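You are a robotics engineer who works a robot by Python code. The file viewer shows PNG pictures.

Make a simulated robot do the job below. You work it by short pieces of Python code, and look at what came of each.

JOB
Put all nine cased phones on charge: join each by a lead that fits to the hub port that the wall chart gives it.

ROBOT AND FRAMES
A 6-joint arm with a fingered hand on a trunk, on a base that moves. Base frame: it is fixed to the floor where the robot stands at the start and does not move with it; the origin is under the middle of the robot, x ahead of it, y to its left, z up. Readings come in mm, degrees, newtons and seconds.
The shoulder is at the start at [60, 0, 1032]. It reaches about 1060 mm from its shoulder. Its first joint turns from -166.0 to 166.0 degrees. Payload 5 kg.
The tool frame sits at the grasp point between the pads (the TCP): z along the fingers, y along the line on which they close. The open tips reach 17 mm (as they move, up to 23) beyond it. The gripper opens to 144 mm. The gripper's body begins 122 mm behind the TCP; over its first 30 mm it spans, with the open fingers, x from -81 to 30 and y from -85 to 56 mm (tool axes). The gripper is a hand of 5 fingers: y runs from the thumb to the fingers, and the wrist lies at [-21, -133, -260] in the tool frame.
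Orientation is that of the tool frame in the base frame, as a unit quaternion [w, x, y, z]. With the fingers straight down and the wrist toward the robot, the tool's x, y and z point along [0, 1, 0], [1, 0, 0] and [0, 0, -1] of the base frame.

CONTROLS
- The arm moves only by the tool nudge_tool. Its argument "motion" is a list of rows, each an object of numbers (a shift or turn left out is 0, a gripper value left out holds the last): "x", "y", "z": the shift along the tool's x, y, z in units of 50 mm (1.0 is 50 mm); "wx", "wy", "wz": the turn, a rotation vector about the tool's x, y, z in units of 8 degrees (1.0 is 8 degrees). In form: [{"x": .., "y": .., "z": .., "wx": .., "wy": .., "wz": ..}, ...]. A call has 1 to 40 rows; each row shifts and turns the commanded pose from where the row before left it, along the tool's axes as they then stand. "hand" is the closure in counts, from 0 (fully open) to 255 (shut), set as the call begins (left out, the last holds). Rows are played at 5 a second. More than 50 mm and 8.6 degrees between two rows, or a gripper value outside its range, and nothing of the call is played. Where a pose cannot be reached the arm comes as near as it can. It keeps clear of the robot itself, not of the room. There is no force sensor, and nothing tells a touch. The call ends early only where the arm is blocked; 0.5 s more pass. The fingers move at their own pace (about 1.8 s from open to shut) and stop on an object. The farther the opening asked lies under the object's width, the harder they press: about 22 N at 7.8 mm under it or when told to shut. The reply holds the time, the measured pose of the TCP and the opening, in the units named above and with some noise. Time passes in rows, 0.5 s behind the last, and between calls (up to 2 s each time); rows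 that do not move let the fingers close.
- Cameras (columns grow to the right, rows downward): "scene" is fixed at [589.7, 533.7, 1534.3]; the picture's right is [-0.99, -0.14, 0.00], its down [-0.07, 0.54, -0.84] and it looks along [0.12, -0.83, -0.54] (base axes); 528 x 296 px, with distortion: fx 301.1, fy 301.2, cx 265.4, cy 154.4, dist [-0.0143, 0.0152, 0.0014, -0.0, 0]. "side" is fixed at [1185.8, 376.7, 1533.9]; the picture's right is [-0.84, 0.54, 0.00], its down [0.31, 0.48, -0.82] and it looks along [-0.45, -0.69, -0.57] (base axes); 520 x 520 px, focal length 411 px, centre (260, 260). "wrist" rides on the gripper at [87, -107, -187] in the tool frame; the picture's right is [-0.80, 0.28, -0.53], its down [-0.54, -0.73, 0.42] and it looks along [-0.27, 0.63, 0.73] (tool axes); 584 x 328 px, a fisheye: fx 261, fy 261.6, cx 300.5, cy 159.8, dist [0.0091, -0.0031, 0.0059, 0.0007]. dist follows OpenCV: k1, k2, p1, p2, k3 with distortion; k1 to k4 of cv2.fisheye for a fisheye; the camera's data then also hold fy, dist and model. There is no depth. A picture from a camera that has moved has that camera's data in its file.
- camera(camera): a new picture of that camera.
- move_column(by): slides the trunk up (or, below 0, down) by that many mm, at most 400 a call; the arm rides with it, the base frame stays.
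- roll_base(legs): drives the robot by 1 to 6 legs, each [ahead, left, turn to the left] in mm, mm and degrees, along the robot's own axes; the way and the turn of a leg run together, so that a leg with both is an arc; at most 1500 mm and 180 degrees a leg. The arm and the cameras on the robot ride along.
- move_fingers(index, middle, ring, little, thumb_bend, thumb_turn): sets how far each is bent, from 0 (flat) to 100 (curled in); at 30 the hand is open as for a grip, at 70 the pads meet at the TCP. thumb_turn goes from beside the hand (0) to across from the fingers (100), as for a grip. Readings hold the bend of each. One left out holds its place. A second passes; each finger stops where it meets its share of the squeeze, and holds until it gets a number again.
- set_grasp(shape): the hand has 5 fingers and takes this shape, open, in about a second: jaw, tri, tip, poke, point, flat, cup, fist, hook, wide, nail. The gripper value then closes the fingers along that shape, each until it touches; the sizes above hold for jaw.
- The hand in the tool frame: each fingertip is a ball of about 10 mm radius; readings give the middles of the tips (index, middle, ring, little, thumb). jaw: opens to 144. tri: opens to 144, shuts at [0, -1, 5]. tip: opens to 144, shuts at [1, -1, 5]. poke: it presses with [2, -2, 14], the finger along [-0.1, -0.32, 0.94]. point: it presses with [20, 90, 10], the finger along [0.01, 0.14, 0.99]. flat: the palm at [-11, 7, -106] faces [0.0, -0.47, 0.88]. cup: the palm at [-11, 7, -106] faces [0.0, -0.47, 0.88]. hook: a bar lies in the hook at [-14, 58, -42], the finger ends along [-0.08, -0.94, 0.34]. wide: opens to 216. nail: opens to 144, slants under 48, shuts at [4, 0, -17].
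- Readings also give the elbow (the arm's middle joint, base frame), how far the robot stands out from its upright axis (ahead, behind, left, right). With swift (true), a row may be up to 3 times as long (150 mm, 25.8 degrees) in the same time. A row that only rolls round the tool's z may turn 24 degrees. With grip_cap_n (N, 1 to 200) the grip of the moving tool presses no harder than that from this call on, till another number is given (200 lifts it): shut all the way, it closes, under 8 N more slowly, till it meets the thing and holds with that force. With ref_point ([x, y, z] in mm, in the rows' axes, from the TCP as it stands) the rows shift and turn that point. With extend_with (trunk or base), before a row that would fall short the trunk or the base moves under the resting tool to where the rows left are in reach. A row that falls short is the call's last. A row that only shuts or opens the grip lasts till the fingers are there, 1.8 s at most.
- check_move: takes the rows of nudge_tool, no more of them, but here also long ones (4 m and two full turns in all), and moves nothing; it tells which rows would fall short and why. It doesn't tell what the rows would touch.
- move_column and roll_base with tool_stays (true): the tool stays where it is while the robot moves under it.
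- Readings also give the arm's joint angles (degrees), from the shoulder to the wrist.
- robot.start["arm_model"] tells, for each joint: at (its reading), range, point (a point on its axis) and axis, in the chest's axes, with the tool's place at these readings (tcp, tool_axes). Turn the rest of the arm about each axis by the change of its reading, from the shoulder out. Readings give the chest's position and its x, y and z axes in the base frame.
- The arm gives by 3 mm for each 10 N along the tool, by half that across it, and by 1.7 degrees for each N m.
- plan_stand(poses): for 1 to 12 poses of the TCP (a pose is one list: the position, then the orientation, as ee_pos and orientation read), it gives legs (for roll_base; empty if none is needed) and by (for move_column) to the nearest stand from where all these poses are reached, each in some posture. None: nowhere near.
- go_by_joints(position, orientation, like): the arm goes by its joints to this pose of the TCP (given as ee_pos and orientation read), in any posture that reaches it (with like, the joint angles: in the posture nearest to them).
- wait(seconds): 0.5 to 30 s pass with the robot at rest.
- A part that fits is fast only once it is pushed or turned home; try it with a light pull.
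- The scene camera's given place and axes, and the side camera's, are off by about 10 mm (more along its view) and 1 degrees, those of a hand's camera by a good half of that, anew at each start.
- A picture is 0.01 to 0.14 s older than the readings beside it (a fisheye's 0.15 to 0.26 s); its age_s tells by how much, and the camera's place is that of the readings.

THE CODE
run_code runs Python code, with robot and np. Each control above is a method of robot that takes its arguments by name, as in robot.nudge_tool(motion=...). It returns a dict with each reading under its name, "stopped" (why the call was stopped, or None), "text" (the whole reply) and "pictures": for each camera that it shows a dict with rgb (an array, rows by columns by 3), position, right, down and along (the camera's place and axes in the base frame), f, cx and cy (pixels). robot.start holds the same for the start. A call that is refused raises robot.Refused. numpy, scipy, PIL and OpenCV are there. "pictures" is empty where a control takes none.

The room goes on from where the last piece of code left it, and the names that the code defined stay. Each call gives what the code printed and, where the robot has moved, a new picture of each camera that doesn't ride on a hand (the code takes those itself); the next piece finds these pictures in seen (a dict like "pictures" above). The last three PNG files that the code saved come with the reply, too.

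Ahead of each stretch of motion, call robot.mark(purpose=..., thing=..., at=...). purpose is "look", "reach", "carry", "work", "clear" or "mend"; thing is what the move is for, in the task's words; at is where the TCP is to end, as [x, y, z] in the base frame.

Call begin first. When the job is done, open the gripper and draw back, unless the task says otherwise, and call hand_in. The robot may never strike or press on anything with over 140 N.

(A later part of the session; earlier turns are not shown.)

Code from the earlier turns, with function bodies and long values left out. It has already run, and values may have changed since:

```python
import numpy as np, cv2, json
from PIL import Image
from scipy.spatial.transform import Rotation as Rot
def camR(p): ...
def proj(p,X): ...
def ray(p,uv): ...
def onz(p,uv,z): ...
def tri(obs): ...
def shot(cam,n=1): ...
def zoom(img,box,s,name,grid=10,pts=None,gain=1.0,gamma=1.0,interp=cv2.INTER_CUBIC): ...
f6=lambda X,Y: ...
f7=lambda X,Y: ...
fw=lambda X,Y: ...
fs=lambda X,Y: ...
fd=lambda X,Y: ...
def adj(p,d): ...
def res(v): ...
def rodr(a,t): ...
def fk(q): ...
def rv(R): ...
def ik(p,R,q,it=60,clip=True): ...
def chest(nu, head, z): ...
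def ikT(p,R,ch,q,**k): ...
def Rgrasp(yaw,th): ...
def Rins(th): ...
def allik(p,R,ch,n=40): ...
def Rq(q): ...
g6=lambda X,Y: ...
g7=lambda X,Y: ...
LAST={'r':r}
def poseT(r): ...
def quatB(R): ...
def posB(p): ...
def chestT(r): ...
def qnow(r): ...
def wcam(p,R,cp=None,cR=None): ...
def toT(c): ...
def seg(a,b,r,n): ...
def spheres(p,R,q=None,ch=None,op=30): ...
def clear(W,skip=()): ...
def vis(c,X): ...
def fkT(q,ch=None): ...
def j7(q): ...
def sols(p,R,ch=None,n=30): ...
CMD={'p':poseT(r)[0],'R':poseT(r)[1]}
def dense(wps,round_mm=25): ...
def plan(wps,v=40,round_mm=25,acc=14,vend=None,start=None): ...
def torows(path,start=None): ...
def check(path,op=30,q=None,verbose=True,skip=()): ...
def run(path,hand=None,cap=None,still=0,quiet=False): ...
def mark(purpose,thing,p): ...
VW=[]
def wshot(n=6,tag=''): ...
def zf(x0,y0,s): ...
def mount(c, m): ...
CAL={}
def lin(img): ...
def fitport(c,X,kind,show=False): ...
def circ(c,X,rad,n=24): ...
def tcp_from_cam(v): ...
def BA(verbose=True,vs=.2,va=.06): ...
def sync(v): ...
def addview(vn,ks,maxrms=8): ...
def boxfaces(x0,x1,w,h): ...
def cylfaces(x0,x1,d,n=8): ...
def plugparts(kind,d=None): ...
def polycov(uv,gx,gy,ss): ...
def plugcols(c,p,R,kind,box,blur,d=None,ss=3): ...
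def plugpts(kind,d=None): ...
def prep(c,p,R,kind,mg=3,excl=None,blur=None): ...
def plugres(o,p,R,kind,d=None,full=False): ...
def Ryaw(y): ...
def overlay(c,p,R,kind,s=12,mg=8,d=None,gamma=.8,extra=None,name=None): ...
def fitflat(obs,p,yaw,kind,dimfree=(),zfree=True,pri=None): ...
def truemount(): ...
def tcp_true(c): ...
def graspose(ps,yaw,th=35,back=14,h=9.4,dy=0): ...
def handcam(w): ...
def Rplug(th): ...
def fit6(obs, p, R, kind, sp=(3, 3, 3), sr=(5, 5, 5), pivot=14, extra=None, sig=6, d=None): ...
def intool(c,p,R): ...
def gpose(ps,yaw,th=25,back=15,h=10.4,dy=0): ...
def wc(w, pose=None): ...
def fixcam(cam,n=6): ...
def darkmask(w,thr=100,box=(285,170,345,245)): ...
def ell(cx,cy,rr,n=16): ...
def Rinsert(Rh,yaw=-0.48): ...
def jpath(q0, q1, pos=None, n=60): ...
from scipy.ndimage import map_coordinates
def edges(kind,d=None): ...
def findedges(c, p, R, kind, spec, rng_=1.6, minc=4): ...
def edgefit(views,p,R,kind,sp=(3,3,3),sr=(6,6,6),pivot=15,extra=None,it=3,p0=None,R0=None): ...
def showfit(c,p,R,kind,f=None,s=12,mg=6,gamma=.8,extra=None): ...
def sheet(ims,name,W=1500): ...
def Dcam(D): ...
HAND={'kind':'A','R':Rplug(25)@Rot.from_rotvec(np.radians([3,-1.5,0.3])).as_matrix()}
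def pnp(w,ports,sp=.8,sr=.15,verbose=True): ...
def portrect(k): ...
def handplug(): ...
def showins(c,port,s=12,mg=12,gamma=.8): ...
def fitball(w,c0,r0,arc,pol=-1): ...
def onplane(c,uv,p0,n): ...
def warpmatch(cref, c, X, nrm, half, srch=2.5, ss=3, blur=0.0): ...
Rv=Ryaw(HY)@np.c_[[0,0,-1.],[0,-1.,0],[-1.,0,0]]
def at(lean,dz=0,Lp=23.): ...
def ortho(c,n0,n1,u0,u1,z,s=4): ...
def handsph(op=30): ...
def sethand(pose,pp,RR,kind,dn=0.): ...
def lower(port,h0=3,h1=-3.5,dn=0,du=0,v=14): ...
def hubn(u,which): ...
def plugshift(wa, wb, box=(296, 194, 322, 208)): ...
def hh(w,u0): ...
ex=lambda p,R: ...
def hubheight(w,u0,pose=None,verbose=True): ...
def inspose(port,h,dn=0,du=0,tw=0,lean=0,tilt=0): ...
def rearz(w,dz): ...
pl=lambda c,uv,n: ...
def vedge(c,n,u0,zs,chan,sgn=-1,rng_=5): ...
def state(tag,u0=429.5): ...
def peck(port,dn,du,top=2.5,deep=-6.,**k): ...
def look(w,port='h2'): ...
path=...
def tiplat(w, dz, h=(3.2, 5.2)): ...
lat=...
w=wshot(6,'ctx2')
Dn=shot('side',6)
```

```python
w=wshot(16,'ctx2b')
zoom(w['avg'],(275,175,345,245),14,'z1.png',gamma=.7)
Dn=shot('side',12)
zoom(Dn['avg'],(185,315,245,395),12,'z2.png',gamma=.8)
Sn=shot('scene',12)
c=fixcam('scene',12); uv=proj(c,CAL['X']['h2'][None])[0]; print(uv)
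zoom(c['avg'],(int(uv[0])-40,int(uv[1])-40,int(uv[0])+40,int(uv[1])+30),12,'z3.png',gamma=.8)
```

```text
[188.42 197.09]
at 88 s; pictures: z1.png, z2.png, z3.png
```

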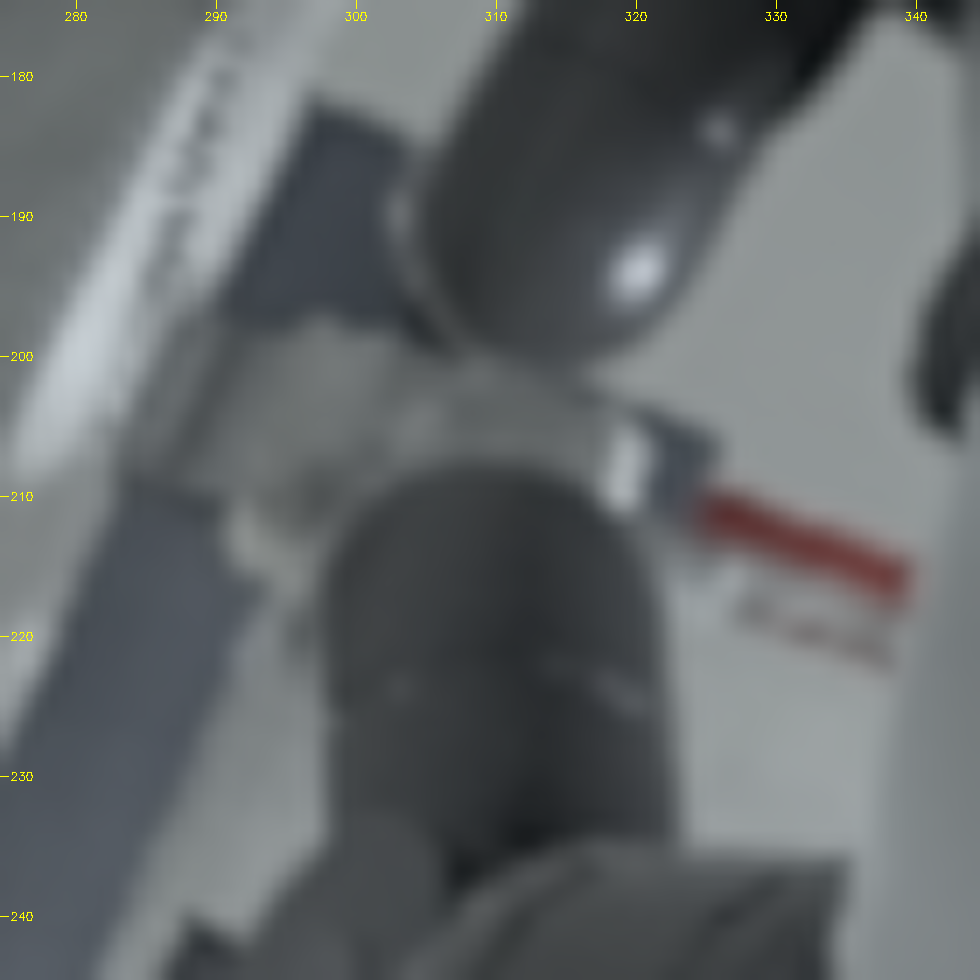

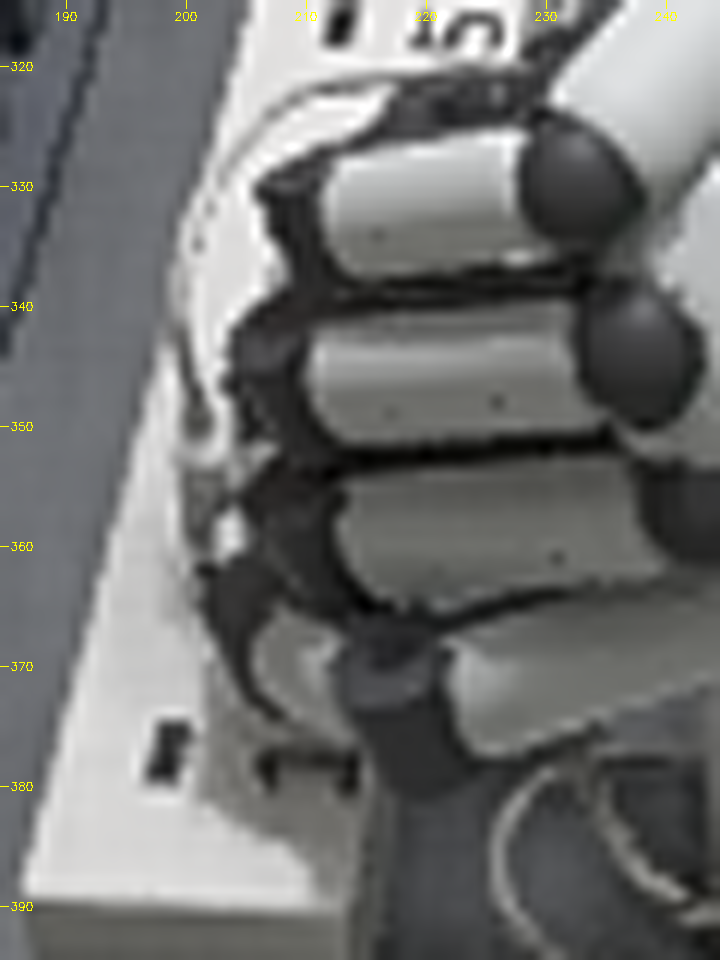

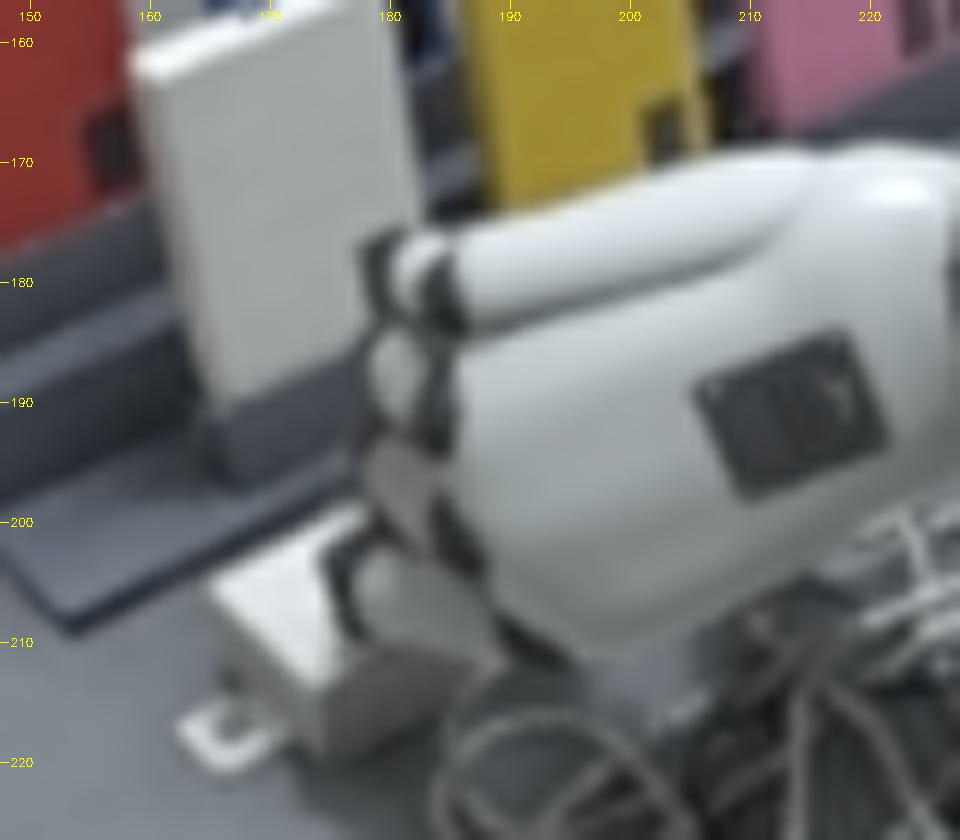

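```python
d=hh(w,429.5); print(d)
c=wc(w,(w['cmd'][0]+[0,0,d[0]],w['cmd'][1]))
print(c['position'],Rv)
pp=CAL['X']['h2']+[0,0,9-1.1]
D2=Dcam(toT(shot('side',16)))
a=overlay(c,pp,Rv,'A',s=16,mg=8,gamma=.7,extra=[portrect('h2')])
b=overlay(D2,pp,Rv,'A',s=22,mg=6,gamma=.7,extra=[portrect('h2')])
sheet([a,b],'a.png',1700)
print(D2['position'])
r=LAST['r']; print(r['text'])
```

```text
(3.4, 0.12, 7)
[657.37 310.52 893.62] [[ 0.   -0.01 -1.  ]
 [ 0.   -1.    0.01]
 [-1.    0.    0.  ]]
[ 709.74 1013.18 1539.2 ]
t: 88.4
ee_pos: [954.3, -185.0, 889.0]
orientation: [0.504, 0.25, 0.803, -0.197]
gripper_width: 5.6
shape: nail
bend: [74.0, 100.0, 100.0, 100.0, 53.0, 100.0]
fingertips: [[4.5, 13.6, -15.2], [-11.7, -3.7, -82.7], [-36.6, -5.8, -92.9], [-52.1, -8.8, -100.7], [0.5, -16.2, -16.7]]
joint angles: [20.8, 20.3, 0.0, 127.1, -22.3, -45.8, -46.7]
elbow: [455.9, -56.0, 1353.5]
joints allow a turn about the tool's z of: [280.0, -30.0]
trunk travel left (down, up): [-441.0, 149.0]
robot x, y, heading: [250.0, -2.5, -0.2]
stands out: [725.0, 319.0, 319.0, 319.0]
chest position: [249.7, -0.0, 1030.6]
chest axes: [[1.0, -0.0029, -0.0008], [0.0029, 1.0, -0.0001], [0.0008, 0.0001, 1.0]]
at 88 s; pictures: a.png
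```

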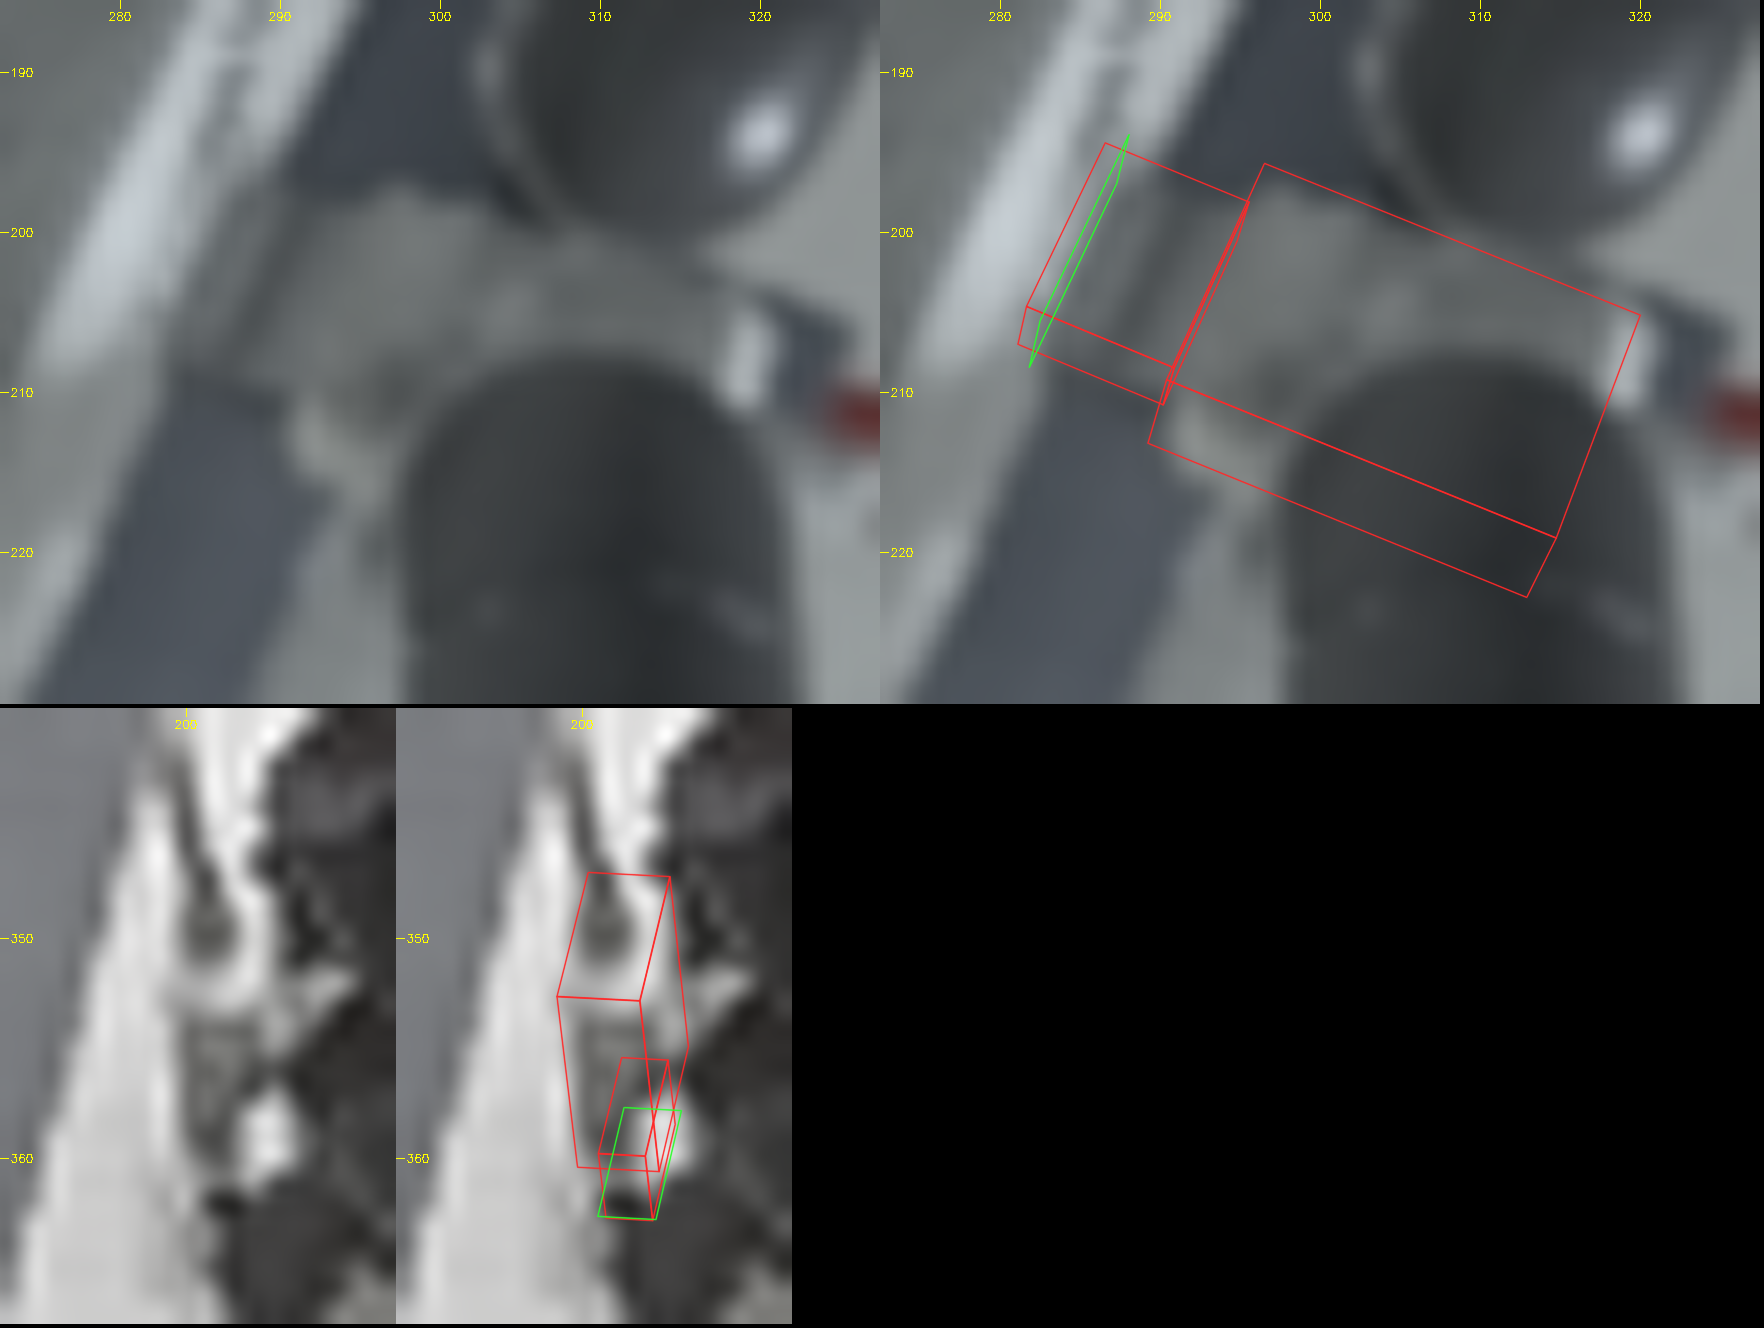

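```python
ST=dict(h=-5.5,dn=-1.2,du=-1.4,tw=0,lean=0,tilt=0)
def goto(n=2,port='h2',still=1,**k):
    a=dict(ST); ST.update(k)
    path=[inspose(port,**{q:a[q]+(ST[q]-a[q])*t for q in ST}) for t in np.linspace(0,1,n+1)[1:]]
    return run(path,still=still,quiet=True)
def meas(tag):
    w=wshot(12,tag); d=hh(w,429.5)[0]; z=rearz(w,d); y=vedge(wc(w,(w['cmd'][0]+[0,0,d],w['cmd'][1])),936,376,[888,894,900,960,970,980],'yellow')
    p,R=poseT(LAST['r'])
    print(tag,{k:round(v,1) for k,v in ST.items()},'arm',d,'F~',round((d-1)/.175),'depth',(31.8-(z-872)).round(2),'lat',round(375.5-np.median(y[:,0]),2),'read err',(p-CMD['p']).round(1),'w',LAST['r']['gripper_width']); return w
mark('work','hub plug of the red phone\'s lead into port 2',inspose('h2',-9)[0])
meas('s0')
goto(2,h=-4.5,du=0.0,dn=-1.0); meas('s1')
goto(2,h=-7); w=meas('s2')
look(w)
```

```text
s0 {'h': -5.5, 'dn': -1.2, 'du': -1.4, 'tw': 0, 'lean': 0, 'tilt': 0} arm 3.4 F~ 14 depth [1.63 1.48 1.28] lat -0.03 read err [2.6 2.3 1.3] w 5.6
s1 {'h': -4.5, 'dn': -1.0, 'du': 0.0, 'tw': 0, 'lean': 0, 'tilt': 0} arm 2.0 F~ 6 depth [2.03 1.78 1.53] lat -0.8 read err [2.3 0.9 0.3] w 5.6
s2 {'h': -7, 'dn': -1.0, 'du': 0.0, 'tw': 0, 'lean': 0, 'tilt': 0} arm 3.7 F~ 15 depth [2.68 2.38 2.03] lat 0.65 read err [1.4 1.2 1.5] w 5.8
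at 90 s; pictures: scene, side, a.png
```

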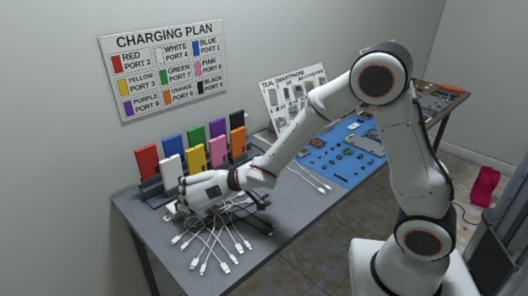

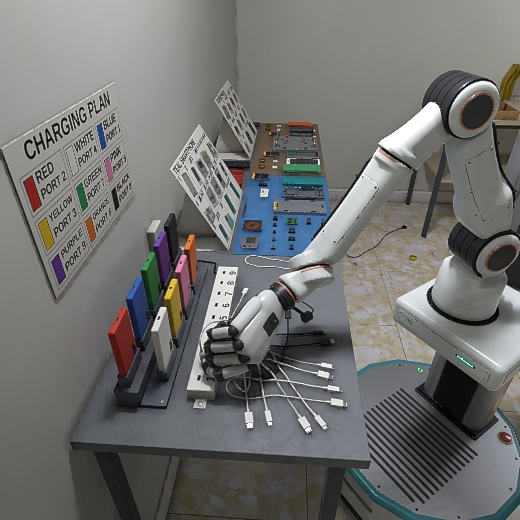

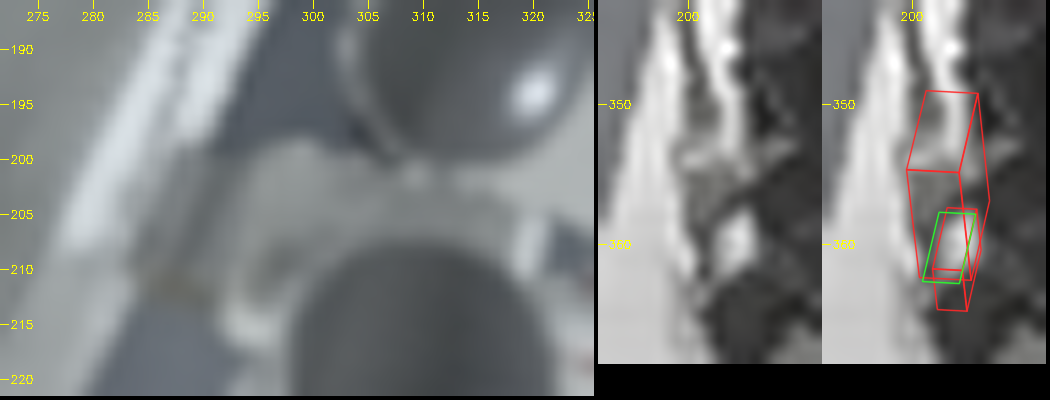

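```python
def ov(w,depth,port='h2',u0=429.5):
    d=hh(w,u0)[0]; y=vedge(wc(w,(w['cmd'][0]+[0,0,d],w['cmd'][1])),936,376,[888,894,900,960,970,980],'yellow'); lat=375.5-np.median(y[:,0])
    c=wc(w,(w['cmd'][0]+[0,lat,d],w['cmd'][1])); pp=CAL['X'][port]+[0,0,9-depth]
    D2=Dcam(toT(shot('side',24)))
    a=overlay(c,pp,Rv,'A',s=16,mg=6,gamma=.7,extra=[portrect(port)]); b=overlay(D2,pp,Rv,'A',s=22,mg=5,gamma=.7,extra=[portrect(port)])
    sheet([a,b],'a.png',1700); print(d,lat,y[:,0])
w=wshot(24,'s2b'); ov(w,2.4)
```

```text
3.6 0.6249999999990905 [374.65 374.95 374.9  374.9  374.8  374.85]
at 90 s; pictures: a.png
```

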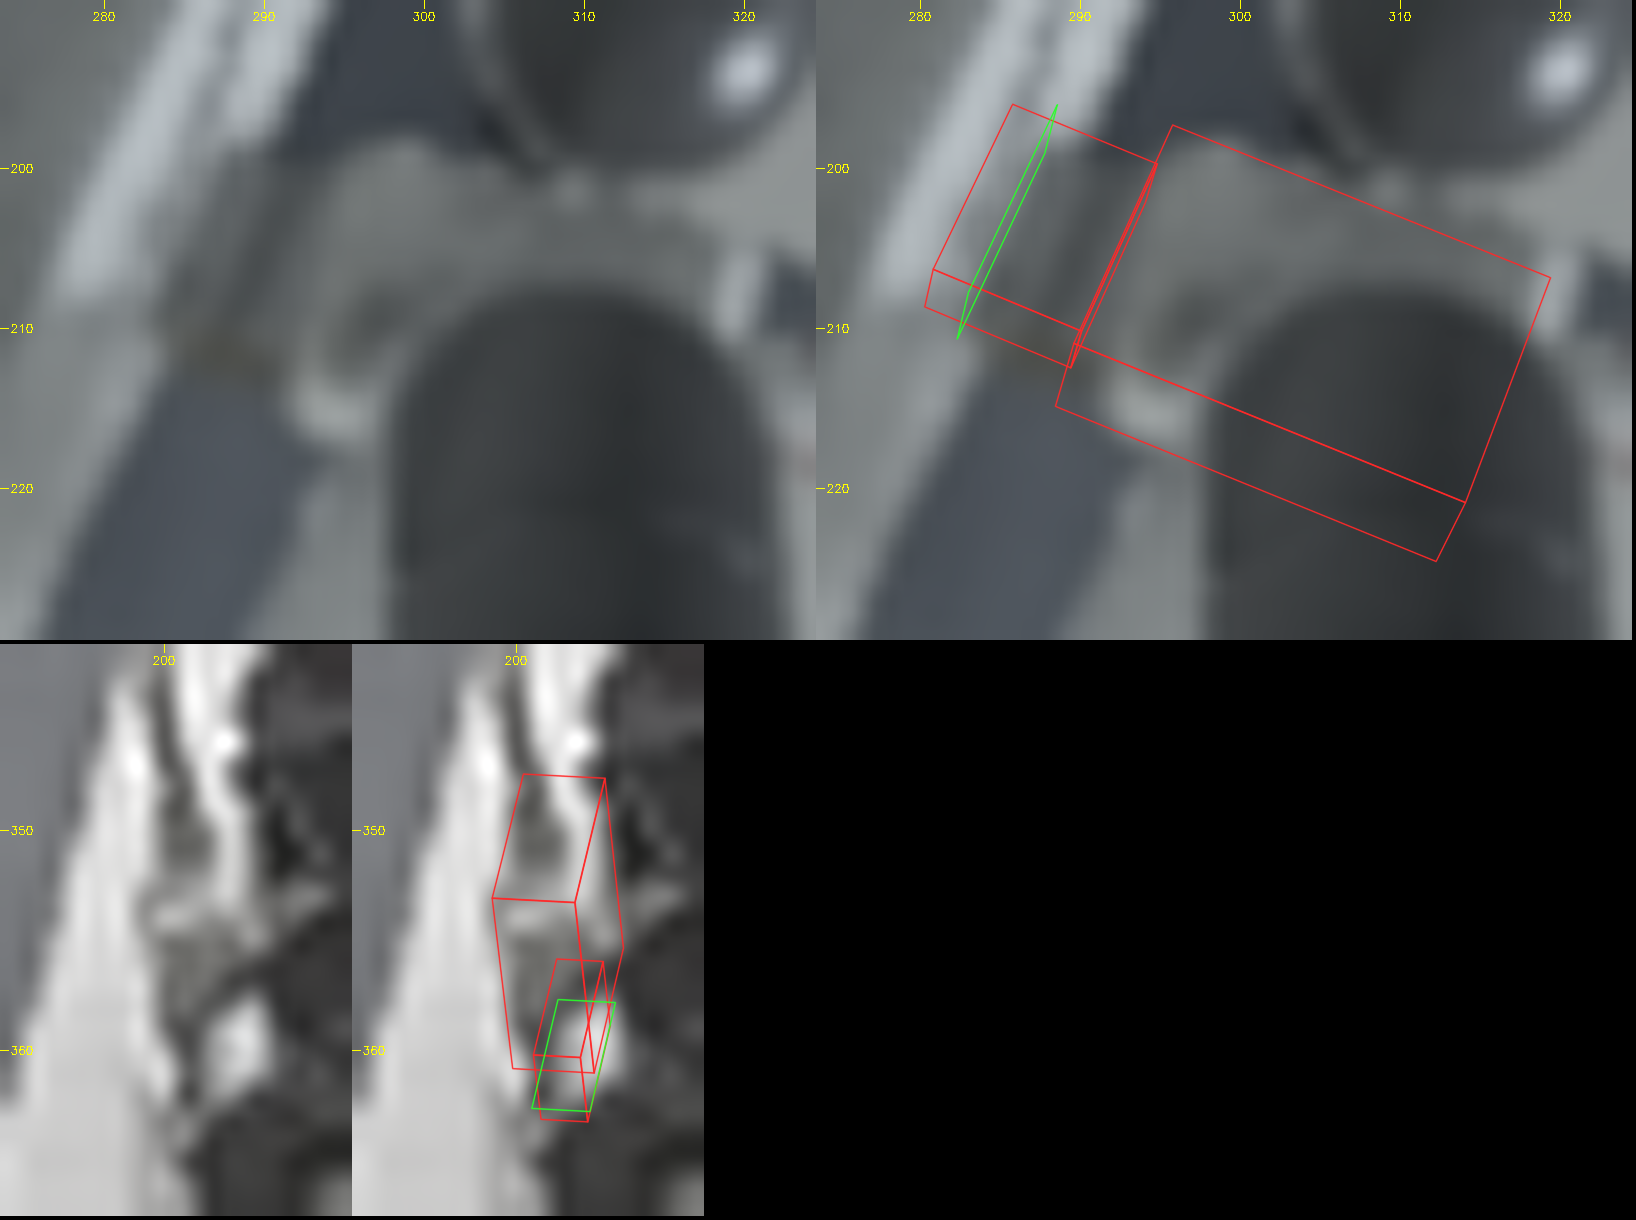

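```python
print([(i,v['tag']) for i,v in enumerate(VW)])
def truecam(w,u0=429.5):
    d=hh(w,u0)[0]
    if not np.isfinite(d): d=1.
    y=vedge(wc(w,(w['cmd'][0]+[0,0,d],w['cmd'][1])),936,376,[888,894,900,960,970,980],'yellow'); lat=375.5-np.median(y[:,0])
    return wc(w,(w['cmd'][0]+[0,lat,d],w['cmd'][1])),d,lat
def rect(c,X0,xs=(-14,14),zs=(-4,36),s=10,gamma=.7,label='',lines=(6.3,),gain=1.25,lo=15):
    los=X0-c['position']; los[2]=0; los/=np.linalg.norm(los); lat=np.array([-los[1],los[0],0])
    a=np.arange(xs[1],xs[0],-1/s); b=np.arange(zs[1],zs[0],-1/s); A_,B_=np.meshgrid(a,b)
    uv=proj(c,X0+A_.reshape(-1,1)*lat+B_.reshape(-1,1)*[0,0,1]).reshape(*A_.shape,2).astype(np.float32)
    im=cv2.remap(c['avg'].astype(np.float32),uv[...,0],uv[...,1],cv2.INTER_CUBIC); im=np.clip(255*(np.clip((im-lo)*gain,0,255)/255)**gamma,0,255).astype(np.uint8).copy()
    P=lambda x,z:(int((xs[1]-x)*s),int((zs[1]-z)*s))
    for x in lines:
        for sg in(-1,1):
            for z in np.arange(zs[0],zs[1],2.): cv2.circle(im,P(sg*x,z),1,(255,0,0),-1)
    for z in range(0,int(zs[1]),5): cv2.line(im,P(xs[1],z),P(xs[1]-1.2,z),(255,255,0),1); cv2.line(im,P(xs[0],z),P(xs[0]+1.2,z),(255,255,0),1)
    cv2.line(im,P(xs[1],0),P(xs[1]-5,0),(0,255,0),1); cv2.line(im,P(xs[0],0),P(xs[0]+5,0),(0,255,0),1)
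    cv2.putText(im,label,(20,14),0,.5,(255,255,0),1); return im
ims=[]
for i,v in enumerate(VW):
    if v['cmd'][0][2]<900 and abs(v['cmd'][0][1]-430)<8 and abs(v['cmd'][0][0]-868)<8:
        c,d,lat=truecam(v); ims.append(rect(c,CAL['X']['h2'],label='%d %s %.1f %.1f'%(i,v['tag'],d,lat)))
print(len(ims)); sheet(ims[:18],'a.png',1700); 
if len(ims)>18: sheet(ims[18:36],'b.png',1700)
```

```text
[(0, 'pre0'), (1, 'sv0'), (2, 'sv1'), (3, 'sv2'), (4, 'A2high'), (5, 'A2hover'), (6, 'A2down'), (7, 'A2shut'), (8, 'spread'), (9, 'A2hoverN'), (10, 'A2downN'), (11, 'A2shutN'), (12, 'A2lift'), (13, 'A2lift2'), (14, 'A2meas'), (15, 'A2meas'), (16, 'h2hover'), (17, 'h2try'), (18, 'h2try2'), (19, 'h2up'), (20, 'h2try3'), (21, 'h2push'), (22, 'h2open'), (23, 'h2re'), (24, 'h2re2'), (25, 'hook'), (26, 'h2up2'), (27, 'h2try4'), (28, 'h2wig'), (29, 'h2wig2'), (30, 'h2wig3'), (31, 'h2tw1'), (32, 'h2tw2'), (33, 'h2pull'), (34, 'pk1'), (35, 'pk2'), (36, 'pk3'), (37, 'pk4'), (38, 'pk5'), (39, 'ctx2'), (40, 'ctx2b'), (41, 's0'), (42, 's1'), (43, 's2'), (44, 's2b')]
22
at 90 s; pictures: a.png, b.png
```

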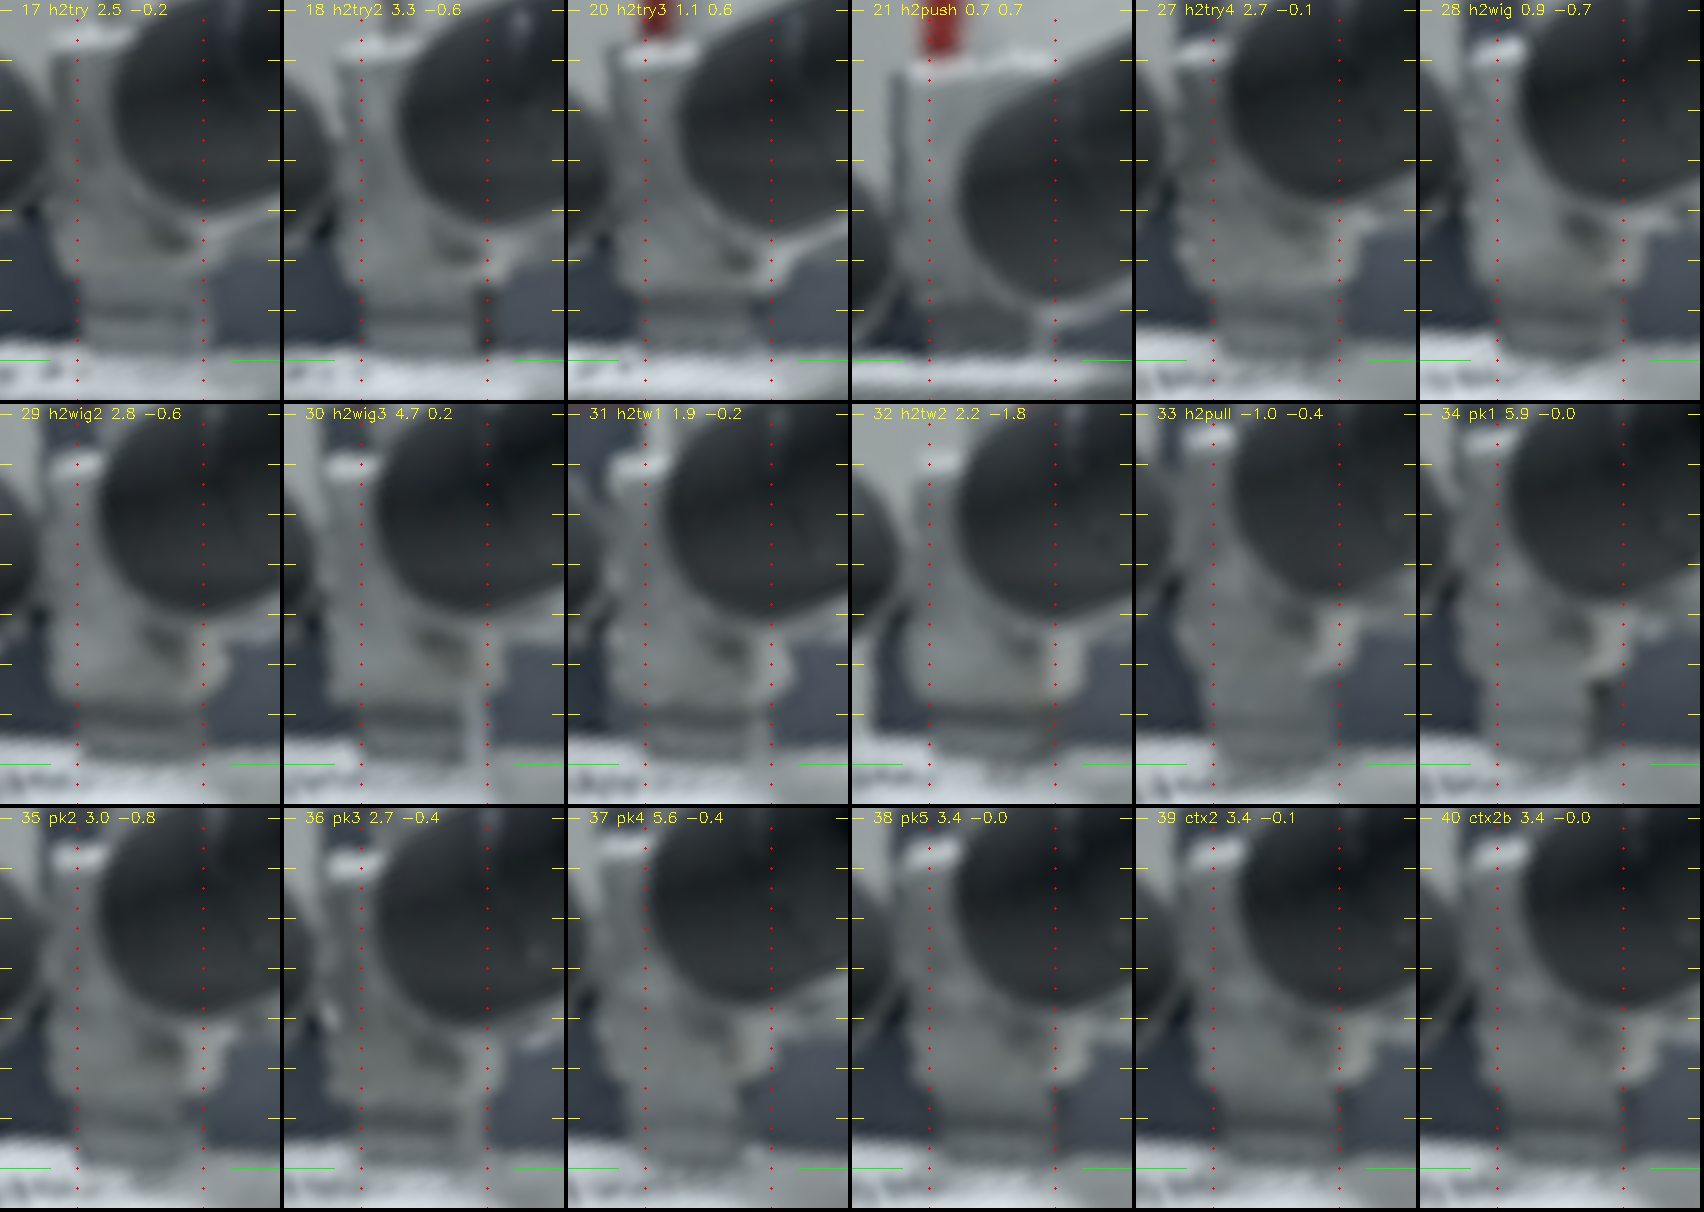

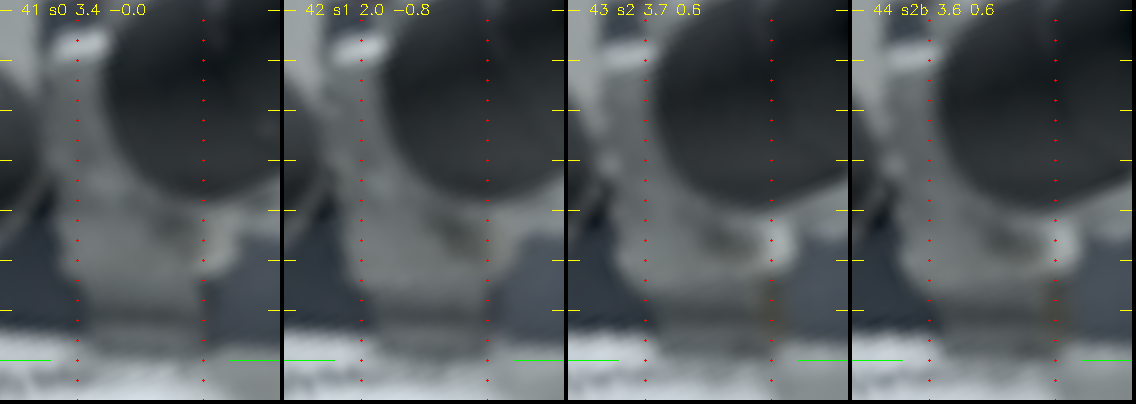

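```python
c,d,lat=truecam(w); p_,R_=c['pose']
RR=Rot.from_rotvec(np.radians([-8,0,0])).as_matrix()@Rv; tipw=CAL['X']['h2']+[0,-2.3,-1.0]
HAND['R']=R_.T@RR; HAND['tip']=R_.T@(tipw-p_); print(HAND)
ST.update(h=-3.8,dn=0,du=0,tw=0,lean=0,tilt=0)
path=[(CMD['p']+[0,0,3.5],CMD['R']),(CMD['p']+[0,0,6.5],CMD['R'])]
path+=plan([inspose('h2',0.8)],v=25,acc=20,start=path[-1])+[inspose('h2',h) for h in(0,-1.3,-2.6,-3.8)]
print(len(path)); check(path,6)
run(path,still=1)
def meas(tag,show=True):
    w=wshot(16,tag); c,d,lat=truecam(w); z=rearz(w,d)
    print(tag,{k:round(v,1) for k,v in ST.items()},'arm',d,'F~',round((d-1)/.175),'depth',(31.8-(z-872)).round(2),'lat',round(lat,2),'w',LAST['r']['gripper_width'])
    RV.append(rect(c,CAL['X']['h2'],label='%s %.1f %.1f'%(tag,d,lat))); sheet(RV[-6:],'a.png',1700); return w
RV=[ims[-1]]
w=meas('s3')
```

```text
{'kind': 'A', 'R': array([[ 0.91, -0.06,  0.41],
       [-0.07, -1.  ,  0.02],
       [ 0.41, -0.05, -0.91]]), 'tip': array([18.52, -3.23,  5.47])}
9
rows 9 ikerr 0.0 qend [ 23.  23. 128. -21. -56. -39.] qmin [ 21.  20. 127. -24. -56. -46.] qmax [ 23.  23. 128. -21. -45. -38.] dq [1. 1. 0. 1. 4. 3.]
  clear {'table': (11.7, 76, 8), 'hub': (0.1, 14, 8), 'front': (69.4, 0, 0), 'rack': (60.4, 0, 0), 'plate': (48.2, 11, 8)}
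t 92.1 at [870.67 431.01 889.1 ] err [ 2.28 -0.38  1.61] rot [ 0.04 -0.12 -0.43] w 5.8 tips [4.4, 12.8, -15.2] [3.9, -15.5, -17.8] q [ 23.  23. 128. -21. -56. -39.] cz 1030.5
s3 {'h': -3.8, 'dn': 0, 'du': 0, 'tw': 0, 'lean': 0, 'tilt': 0} arm 3.9 F~ 17 depth [1.09 1.3  1.46] lat -0.15 w 5.8
at 92 s; pictures: scene, side, a.png
```

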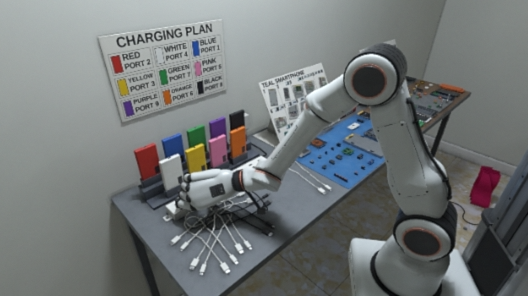

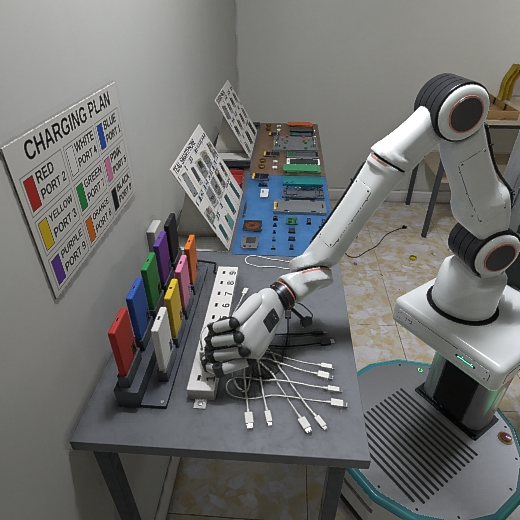

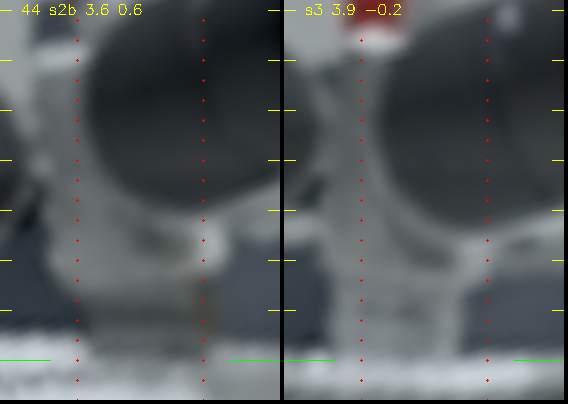

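```python
for i,v in enumerate(VW):
    if i>=11:
        r=v['r']; ft=np.array(r['fingertips']); d=hh(v,429.5)[0] if i>=17 else 0
        print(i,v['tag'],'arm',d,'w',r['gripper_width'],'idx',ft[0],'th',ft[4],'d',(ft[0]-ft[4]).round(1),'bend',r['bend'])
```

```text
11 A2shutN arm 0 w 9.3 idx [  5.   12.7 -15.6] th [  2.8 -19.5 -17.2] d [ 2.2 32.2  1.6] bend [74.0, 97.0, 99.0, 100.0, 51.0, 100.0]
12 A2lift arm 0 w 8.0 idx [  3.8  12.3 -14.6] th [  2.7 -17.6 -17.8] d [ 1.1 29.9  3.2] bend [74.0, 98.0, 99.0, 100.0, 51.0, 100.0]
13 A2lift2 arm 0 w 8.4 idx [  4.2  12.3 -15.8] th [  2.7 -17.6 -17.8] d [ 1.5 29.9  2. ] bend [74.0, 100.0, 100.0, 100.0, 51.0, 100.0]
14 A2meas arm 0 w 7.0 idx [  5.   13.2 -15.2] th [  4.3 -18.4 -16.8] d [ 0.7 31.6  1.6] bend [74.0, 100.0, 100.0, 100.0, 52.0, 100.0]
15 A2meas arm 0 w 7.0 idx [  5.   13.2 -15.2] th [  4.3 -18.4 -16.8] d [ 0.7 31.6  1.6] bend [74.0, 100.0, 100.0, 100.0, 52.0, 100.0]
16 h2hover arm 0 w 5.3 idx [  4.2  12.6 -15.5] th [  3.2 -17.5 -17.2] d [ 1.  30.1  1.7] bend [74.0, 100.0, 100.0, 100.0, 52.0, 100.0]
17 h2try arm 2.5 w 5.3 idx [  4.9  12.9 -15.5] th [  3.2 -17.5 -17.2] d [ 1.7 30.4  1.7] bend [74.0, 99.0, 100.0, 100.0, 52.0, 100.0]
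18 h2try2 arm 3.3 w 5.3 idx [  4.   13.  -14.8] th [  2.5 -18.2 -17.2] d [ 1.5 31.2  2.4] bend [74.0, 100.0, 100.0, 100.0, 52.0, 100.0]
19 h2up arm 1.9 w 5.4 idx [  4.   13.  -14.8] th [  4.1 -18.1 -16.8] d [-0.1 31.1  2. ] bend [74.0, 99.0, 100.0, 100.0, 52.0, 100.0]
20 h2try3 arm 1.1 w 5.5 idx [  4.   13.  -14.8] th [  3.4 -17.5 -17.3] d [ 0.6 30.5  2.5] bend [74.0, 100.0, 100.0, 100.0, 52.0, 100.0]
21 h2push arm 0.7 w 5.7 idx [  4.8  13.2 -15.1] th [  1.8 -18.  -16.6] d [ 3.  31.2  1.5] bend [74.0, 100.0, 100.0, 100.0, 52.0, 100.0]
22 h2open arm 0.85 w 18.2 idx [  4.1  20.4 -16. ] th [  3.  -19.5 -18. ] d [ 1.1 39.9  2. ] bend [72.0, 94.0, 97.0, 99.0, 50.0, 100.0]
23 h2re arm 0.3 w 10.2 idx [  3.8  15.4 -15.5] th [  2.6 -16.7 -18.2] d [ 1.2 32.1  2.7] bend [74.0, 98.0, 99.0, 100.0, 52.0, 100.0]
24 h2re2 arm 1.5 w 9.6 idx [  3.8  15.4 -15.5] th [  2.6 -16.7 -18.2] d [ 1.2 32.1  2.7] bend [74.0, 100.0, 100.0, 100.0, 53.0, 100.0]
25 hook arm 0.7 w 8.3 idx [  3.9  14.4 -14.6] th [  2.6 -16.7 -18.2] d [ 1.3 31.1  3.6] bend [74.0, 100.0, 100.0, 100.0, 53.0, 100.0]
26 h2up2 arm 0.4 w 8.2 idx [  4.5  13.7 -15.8] th [  3.2 -15.8 -18. ] d [ 1.3 29.5  2.2] bend [74.0, 100.0, 100.0, 100.0, 53.0, 100.0]
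27 h2try4 arm 2.7 w 8.3 idx [  4.5  13.7 -15.8] th [  3.2 -16.3 -18.6] d [ 1.3 30.   2.8] bend [74.0, 100.0, 100.0, 100.0, 53.0, 100.0]
28 h2wig arm 0.9 w 8.2 idx [  4.5  13.7 -15.8] th [  3.2 -16.3 -18.6] d [ 1.3 30.   2.8] bend [74.0, 100.0, 100.0, 100.0, 53.0, 100.0]
29 h2wig2 arm 2.8 w 6.8 idx [  4.5  13.6 -15.2] th [  3.3 -15.2 -17.4] d [ 1.2 28.8  2.2] bend [74.0, 100.0, 100.0, 100.0, 53.0, 100.0]
30 h2wig3 arm 4.7 w 6.4 idx [  4.5  13.6 -15.2] th [  2.6 -16.  -18.4] d [ 1.9 29.6  3.2] bend [74.0, 100.0, 100.0, 100.0, 53.0, 100.0]
31 h2tw1 arm 1.9 w 6.3 idx [  4.5  13.6 -15.2] th [  3.2 -16.3 -16.9] d [ 1.3 29.9  1.7] bend [74.0, 100.0, 100.0, 100.0, 53.0, 100.0]
32 h2tw2 arm 2.25 w 6.5 idx [  4.5  13.6 -15.2] th [  3.3 -16.7 -17.6] d [ 1.2 30.3  2.4] bend [74.0, 100.0, 100.0, 100.0, 53.0, 100.0]
33 h2pull arm -1.0 w 6.3 idx [  4.5  13.6 -15.2] th [  3.7 -16.2 -18.2] d [ 0.8 29.8  3. ] bend [74.0, 100.0, 100.0, 100.0, 53.0, 100.0]
34 pk1 arm 5.9 w 6.4 idx [  4.5  13.6 -15.2] th [  3.7 -16.2 -18.2] d [ 0.8 29.8  3. ] bend [74.0, 100.0, 100.0, 100.0, 53.0, 100.0]
35 pk2 arm 3.0 w 6.4 idx [  4.5  13.6 -15.2] th [  2.6 -16.2 -17.7] d [ 1.9 29.8  2.5] bend [74.0, 100.0, 100.0, 100.0, 53.0, 100.0]
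36 pk3 arm 2.7 w 6.3 idx [  4.5  13.6 -15.2] th [  3.5 -15.7 -18.4] d [ 1.  29.3  3.2] bend [74.0, 100.0, 100.0, 100.0, 53.0, 100.0]
37 pk4 arm 5.6 w 5.7 idx [  4.5  13.6 -15.2] th [  2.3 -15.2 -16.4] d [ 2.2 28.8  1.2] bend [74.0, 100.0, 100.0, 100.0, 53.0, 100.0]
38 pk5 arm 3.4 w 5.6 idx [  4.5  13.6 -15.2] th [  0.5 -16.2 -16.7] d [ 4.  29.8  1.5] bend [74.0, 100.0, 100.0, 100.0, 53.0, 100.0]
39 ctx2 arm 3.4 w 5.6 idx [  4.5  13.6 -15.2] th [  0.5 -16.2 -16.7] d [ 4.  29.8  1.5] bend [74.0, 100.0, 100.0, 100.0, 53.0, 100.0]
40 ctx2b arm 3.4 w 5.6 idx [  4.5  13.6 -15.2] th [  0.5 -16.2 -16.7] d [ 4.  29.8  1.5] bend [74.0, 100.0, 100.0, 100.0, 53.0, 100.0]
41 s0 arm 3.4 w 5.6 idx [  4.5  13.6 -15.2] th [  0.5 -16.2 -16.7] d [ 4.  29.8  1.5] bend [74.0, 100.0, 100.0, 100.0, 53.0, 100.0]
42 s1 arm 2.0 w 5.6 idx [  4.5  13.6 -15.2] th [  0.5 -16.2 -16.7] d [ 4.  29.8  1.5] bend [74.0, 100.0, 100.0, 100.0, 53.0, 100.0]
43 s2 arm 3.7 w 5.8 idx [  4.5  13.6 -15.2] th [  2.2 -16.4 -16.7] d [ 2.3 30.   1.5] bend [74.0, 100.0, 100.0, 100.0, 53.0, 100.0]
44 s2b arm 3.6 w 5.8 idx [  4.5  13.6 -15.2] th [  2.2 -16.4 -16.7] d [ 2.3 30.   1.5] bend [74.0, 100.0, 100.0, 100.0, 53.0, 100.0]
45 s3 arm 3.9 w 5.8 idx [  4.4  12.8 -15.2] th [  3.9 -15.5 -17.8] d [ 0.5 28.3  2.6] bend [74.0, 100.0, 100.0, 100.0, 53.0, 100.0]
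at 92 s; pictures: none, as the robot has not moved
```

```python
D2=Dcam(toT(shot('side',32)))
c,d,lat=truecam(w); p_,R_=c['pose']
Rold=np.array([[0.91,0.07,0.41],[0.07,-1,0.02],[0.41,0.01,-0.91]]); Rold=Rot.from_matrix(Rold).as_matrix()
RR=R_@Rold; tipw=p_+R_@np.array([18.5,-0.14,5.5]); pp=tipw-RR[:,0]*9; print(tipw-CAL['X']['h2'],np.degrees(rv(RR@Rv.T)))
a=overlay(c,pp,RR,'A',s=16,mg=6,gamma=.7,extra=[portrect('h2')]); b=overlay(D2,pp,RR,'A',s=24,mg=7,gamma=1.,extra=[portrect('h2')])
sheet([a,b],'a.png',1700)
```

```text
[-0.01  2.93  0.33] [8.11 0.13 0.06]
at 92 s; pictures: a.png
```

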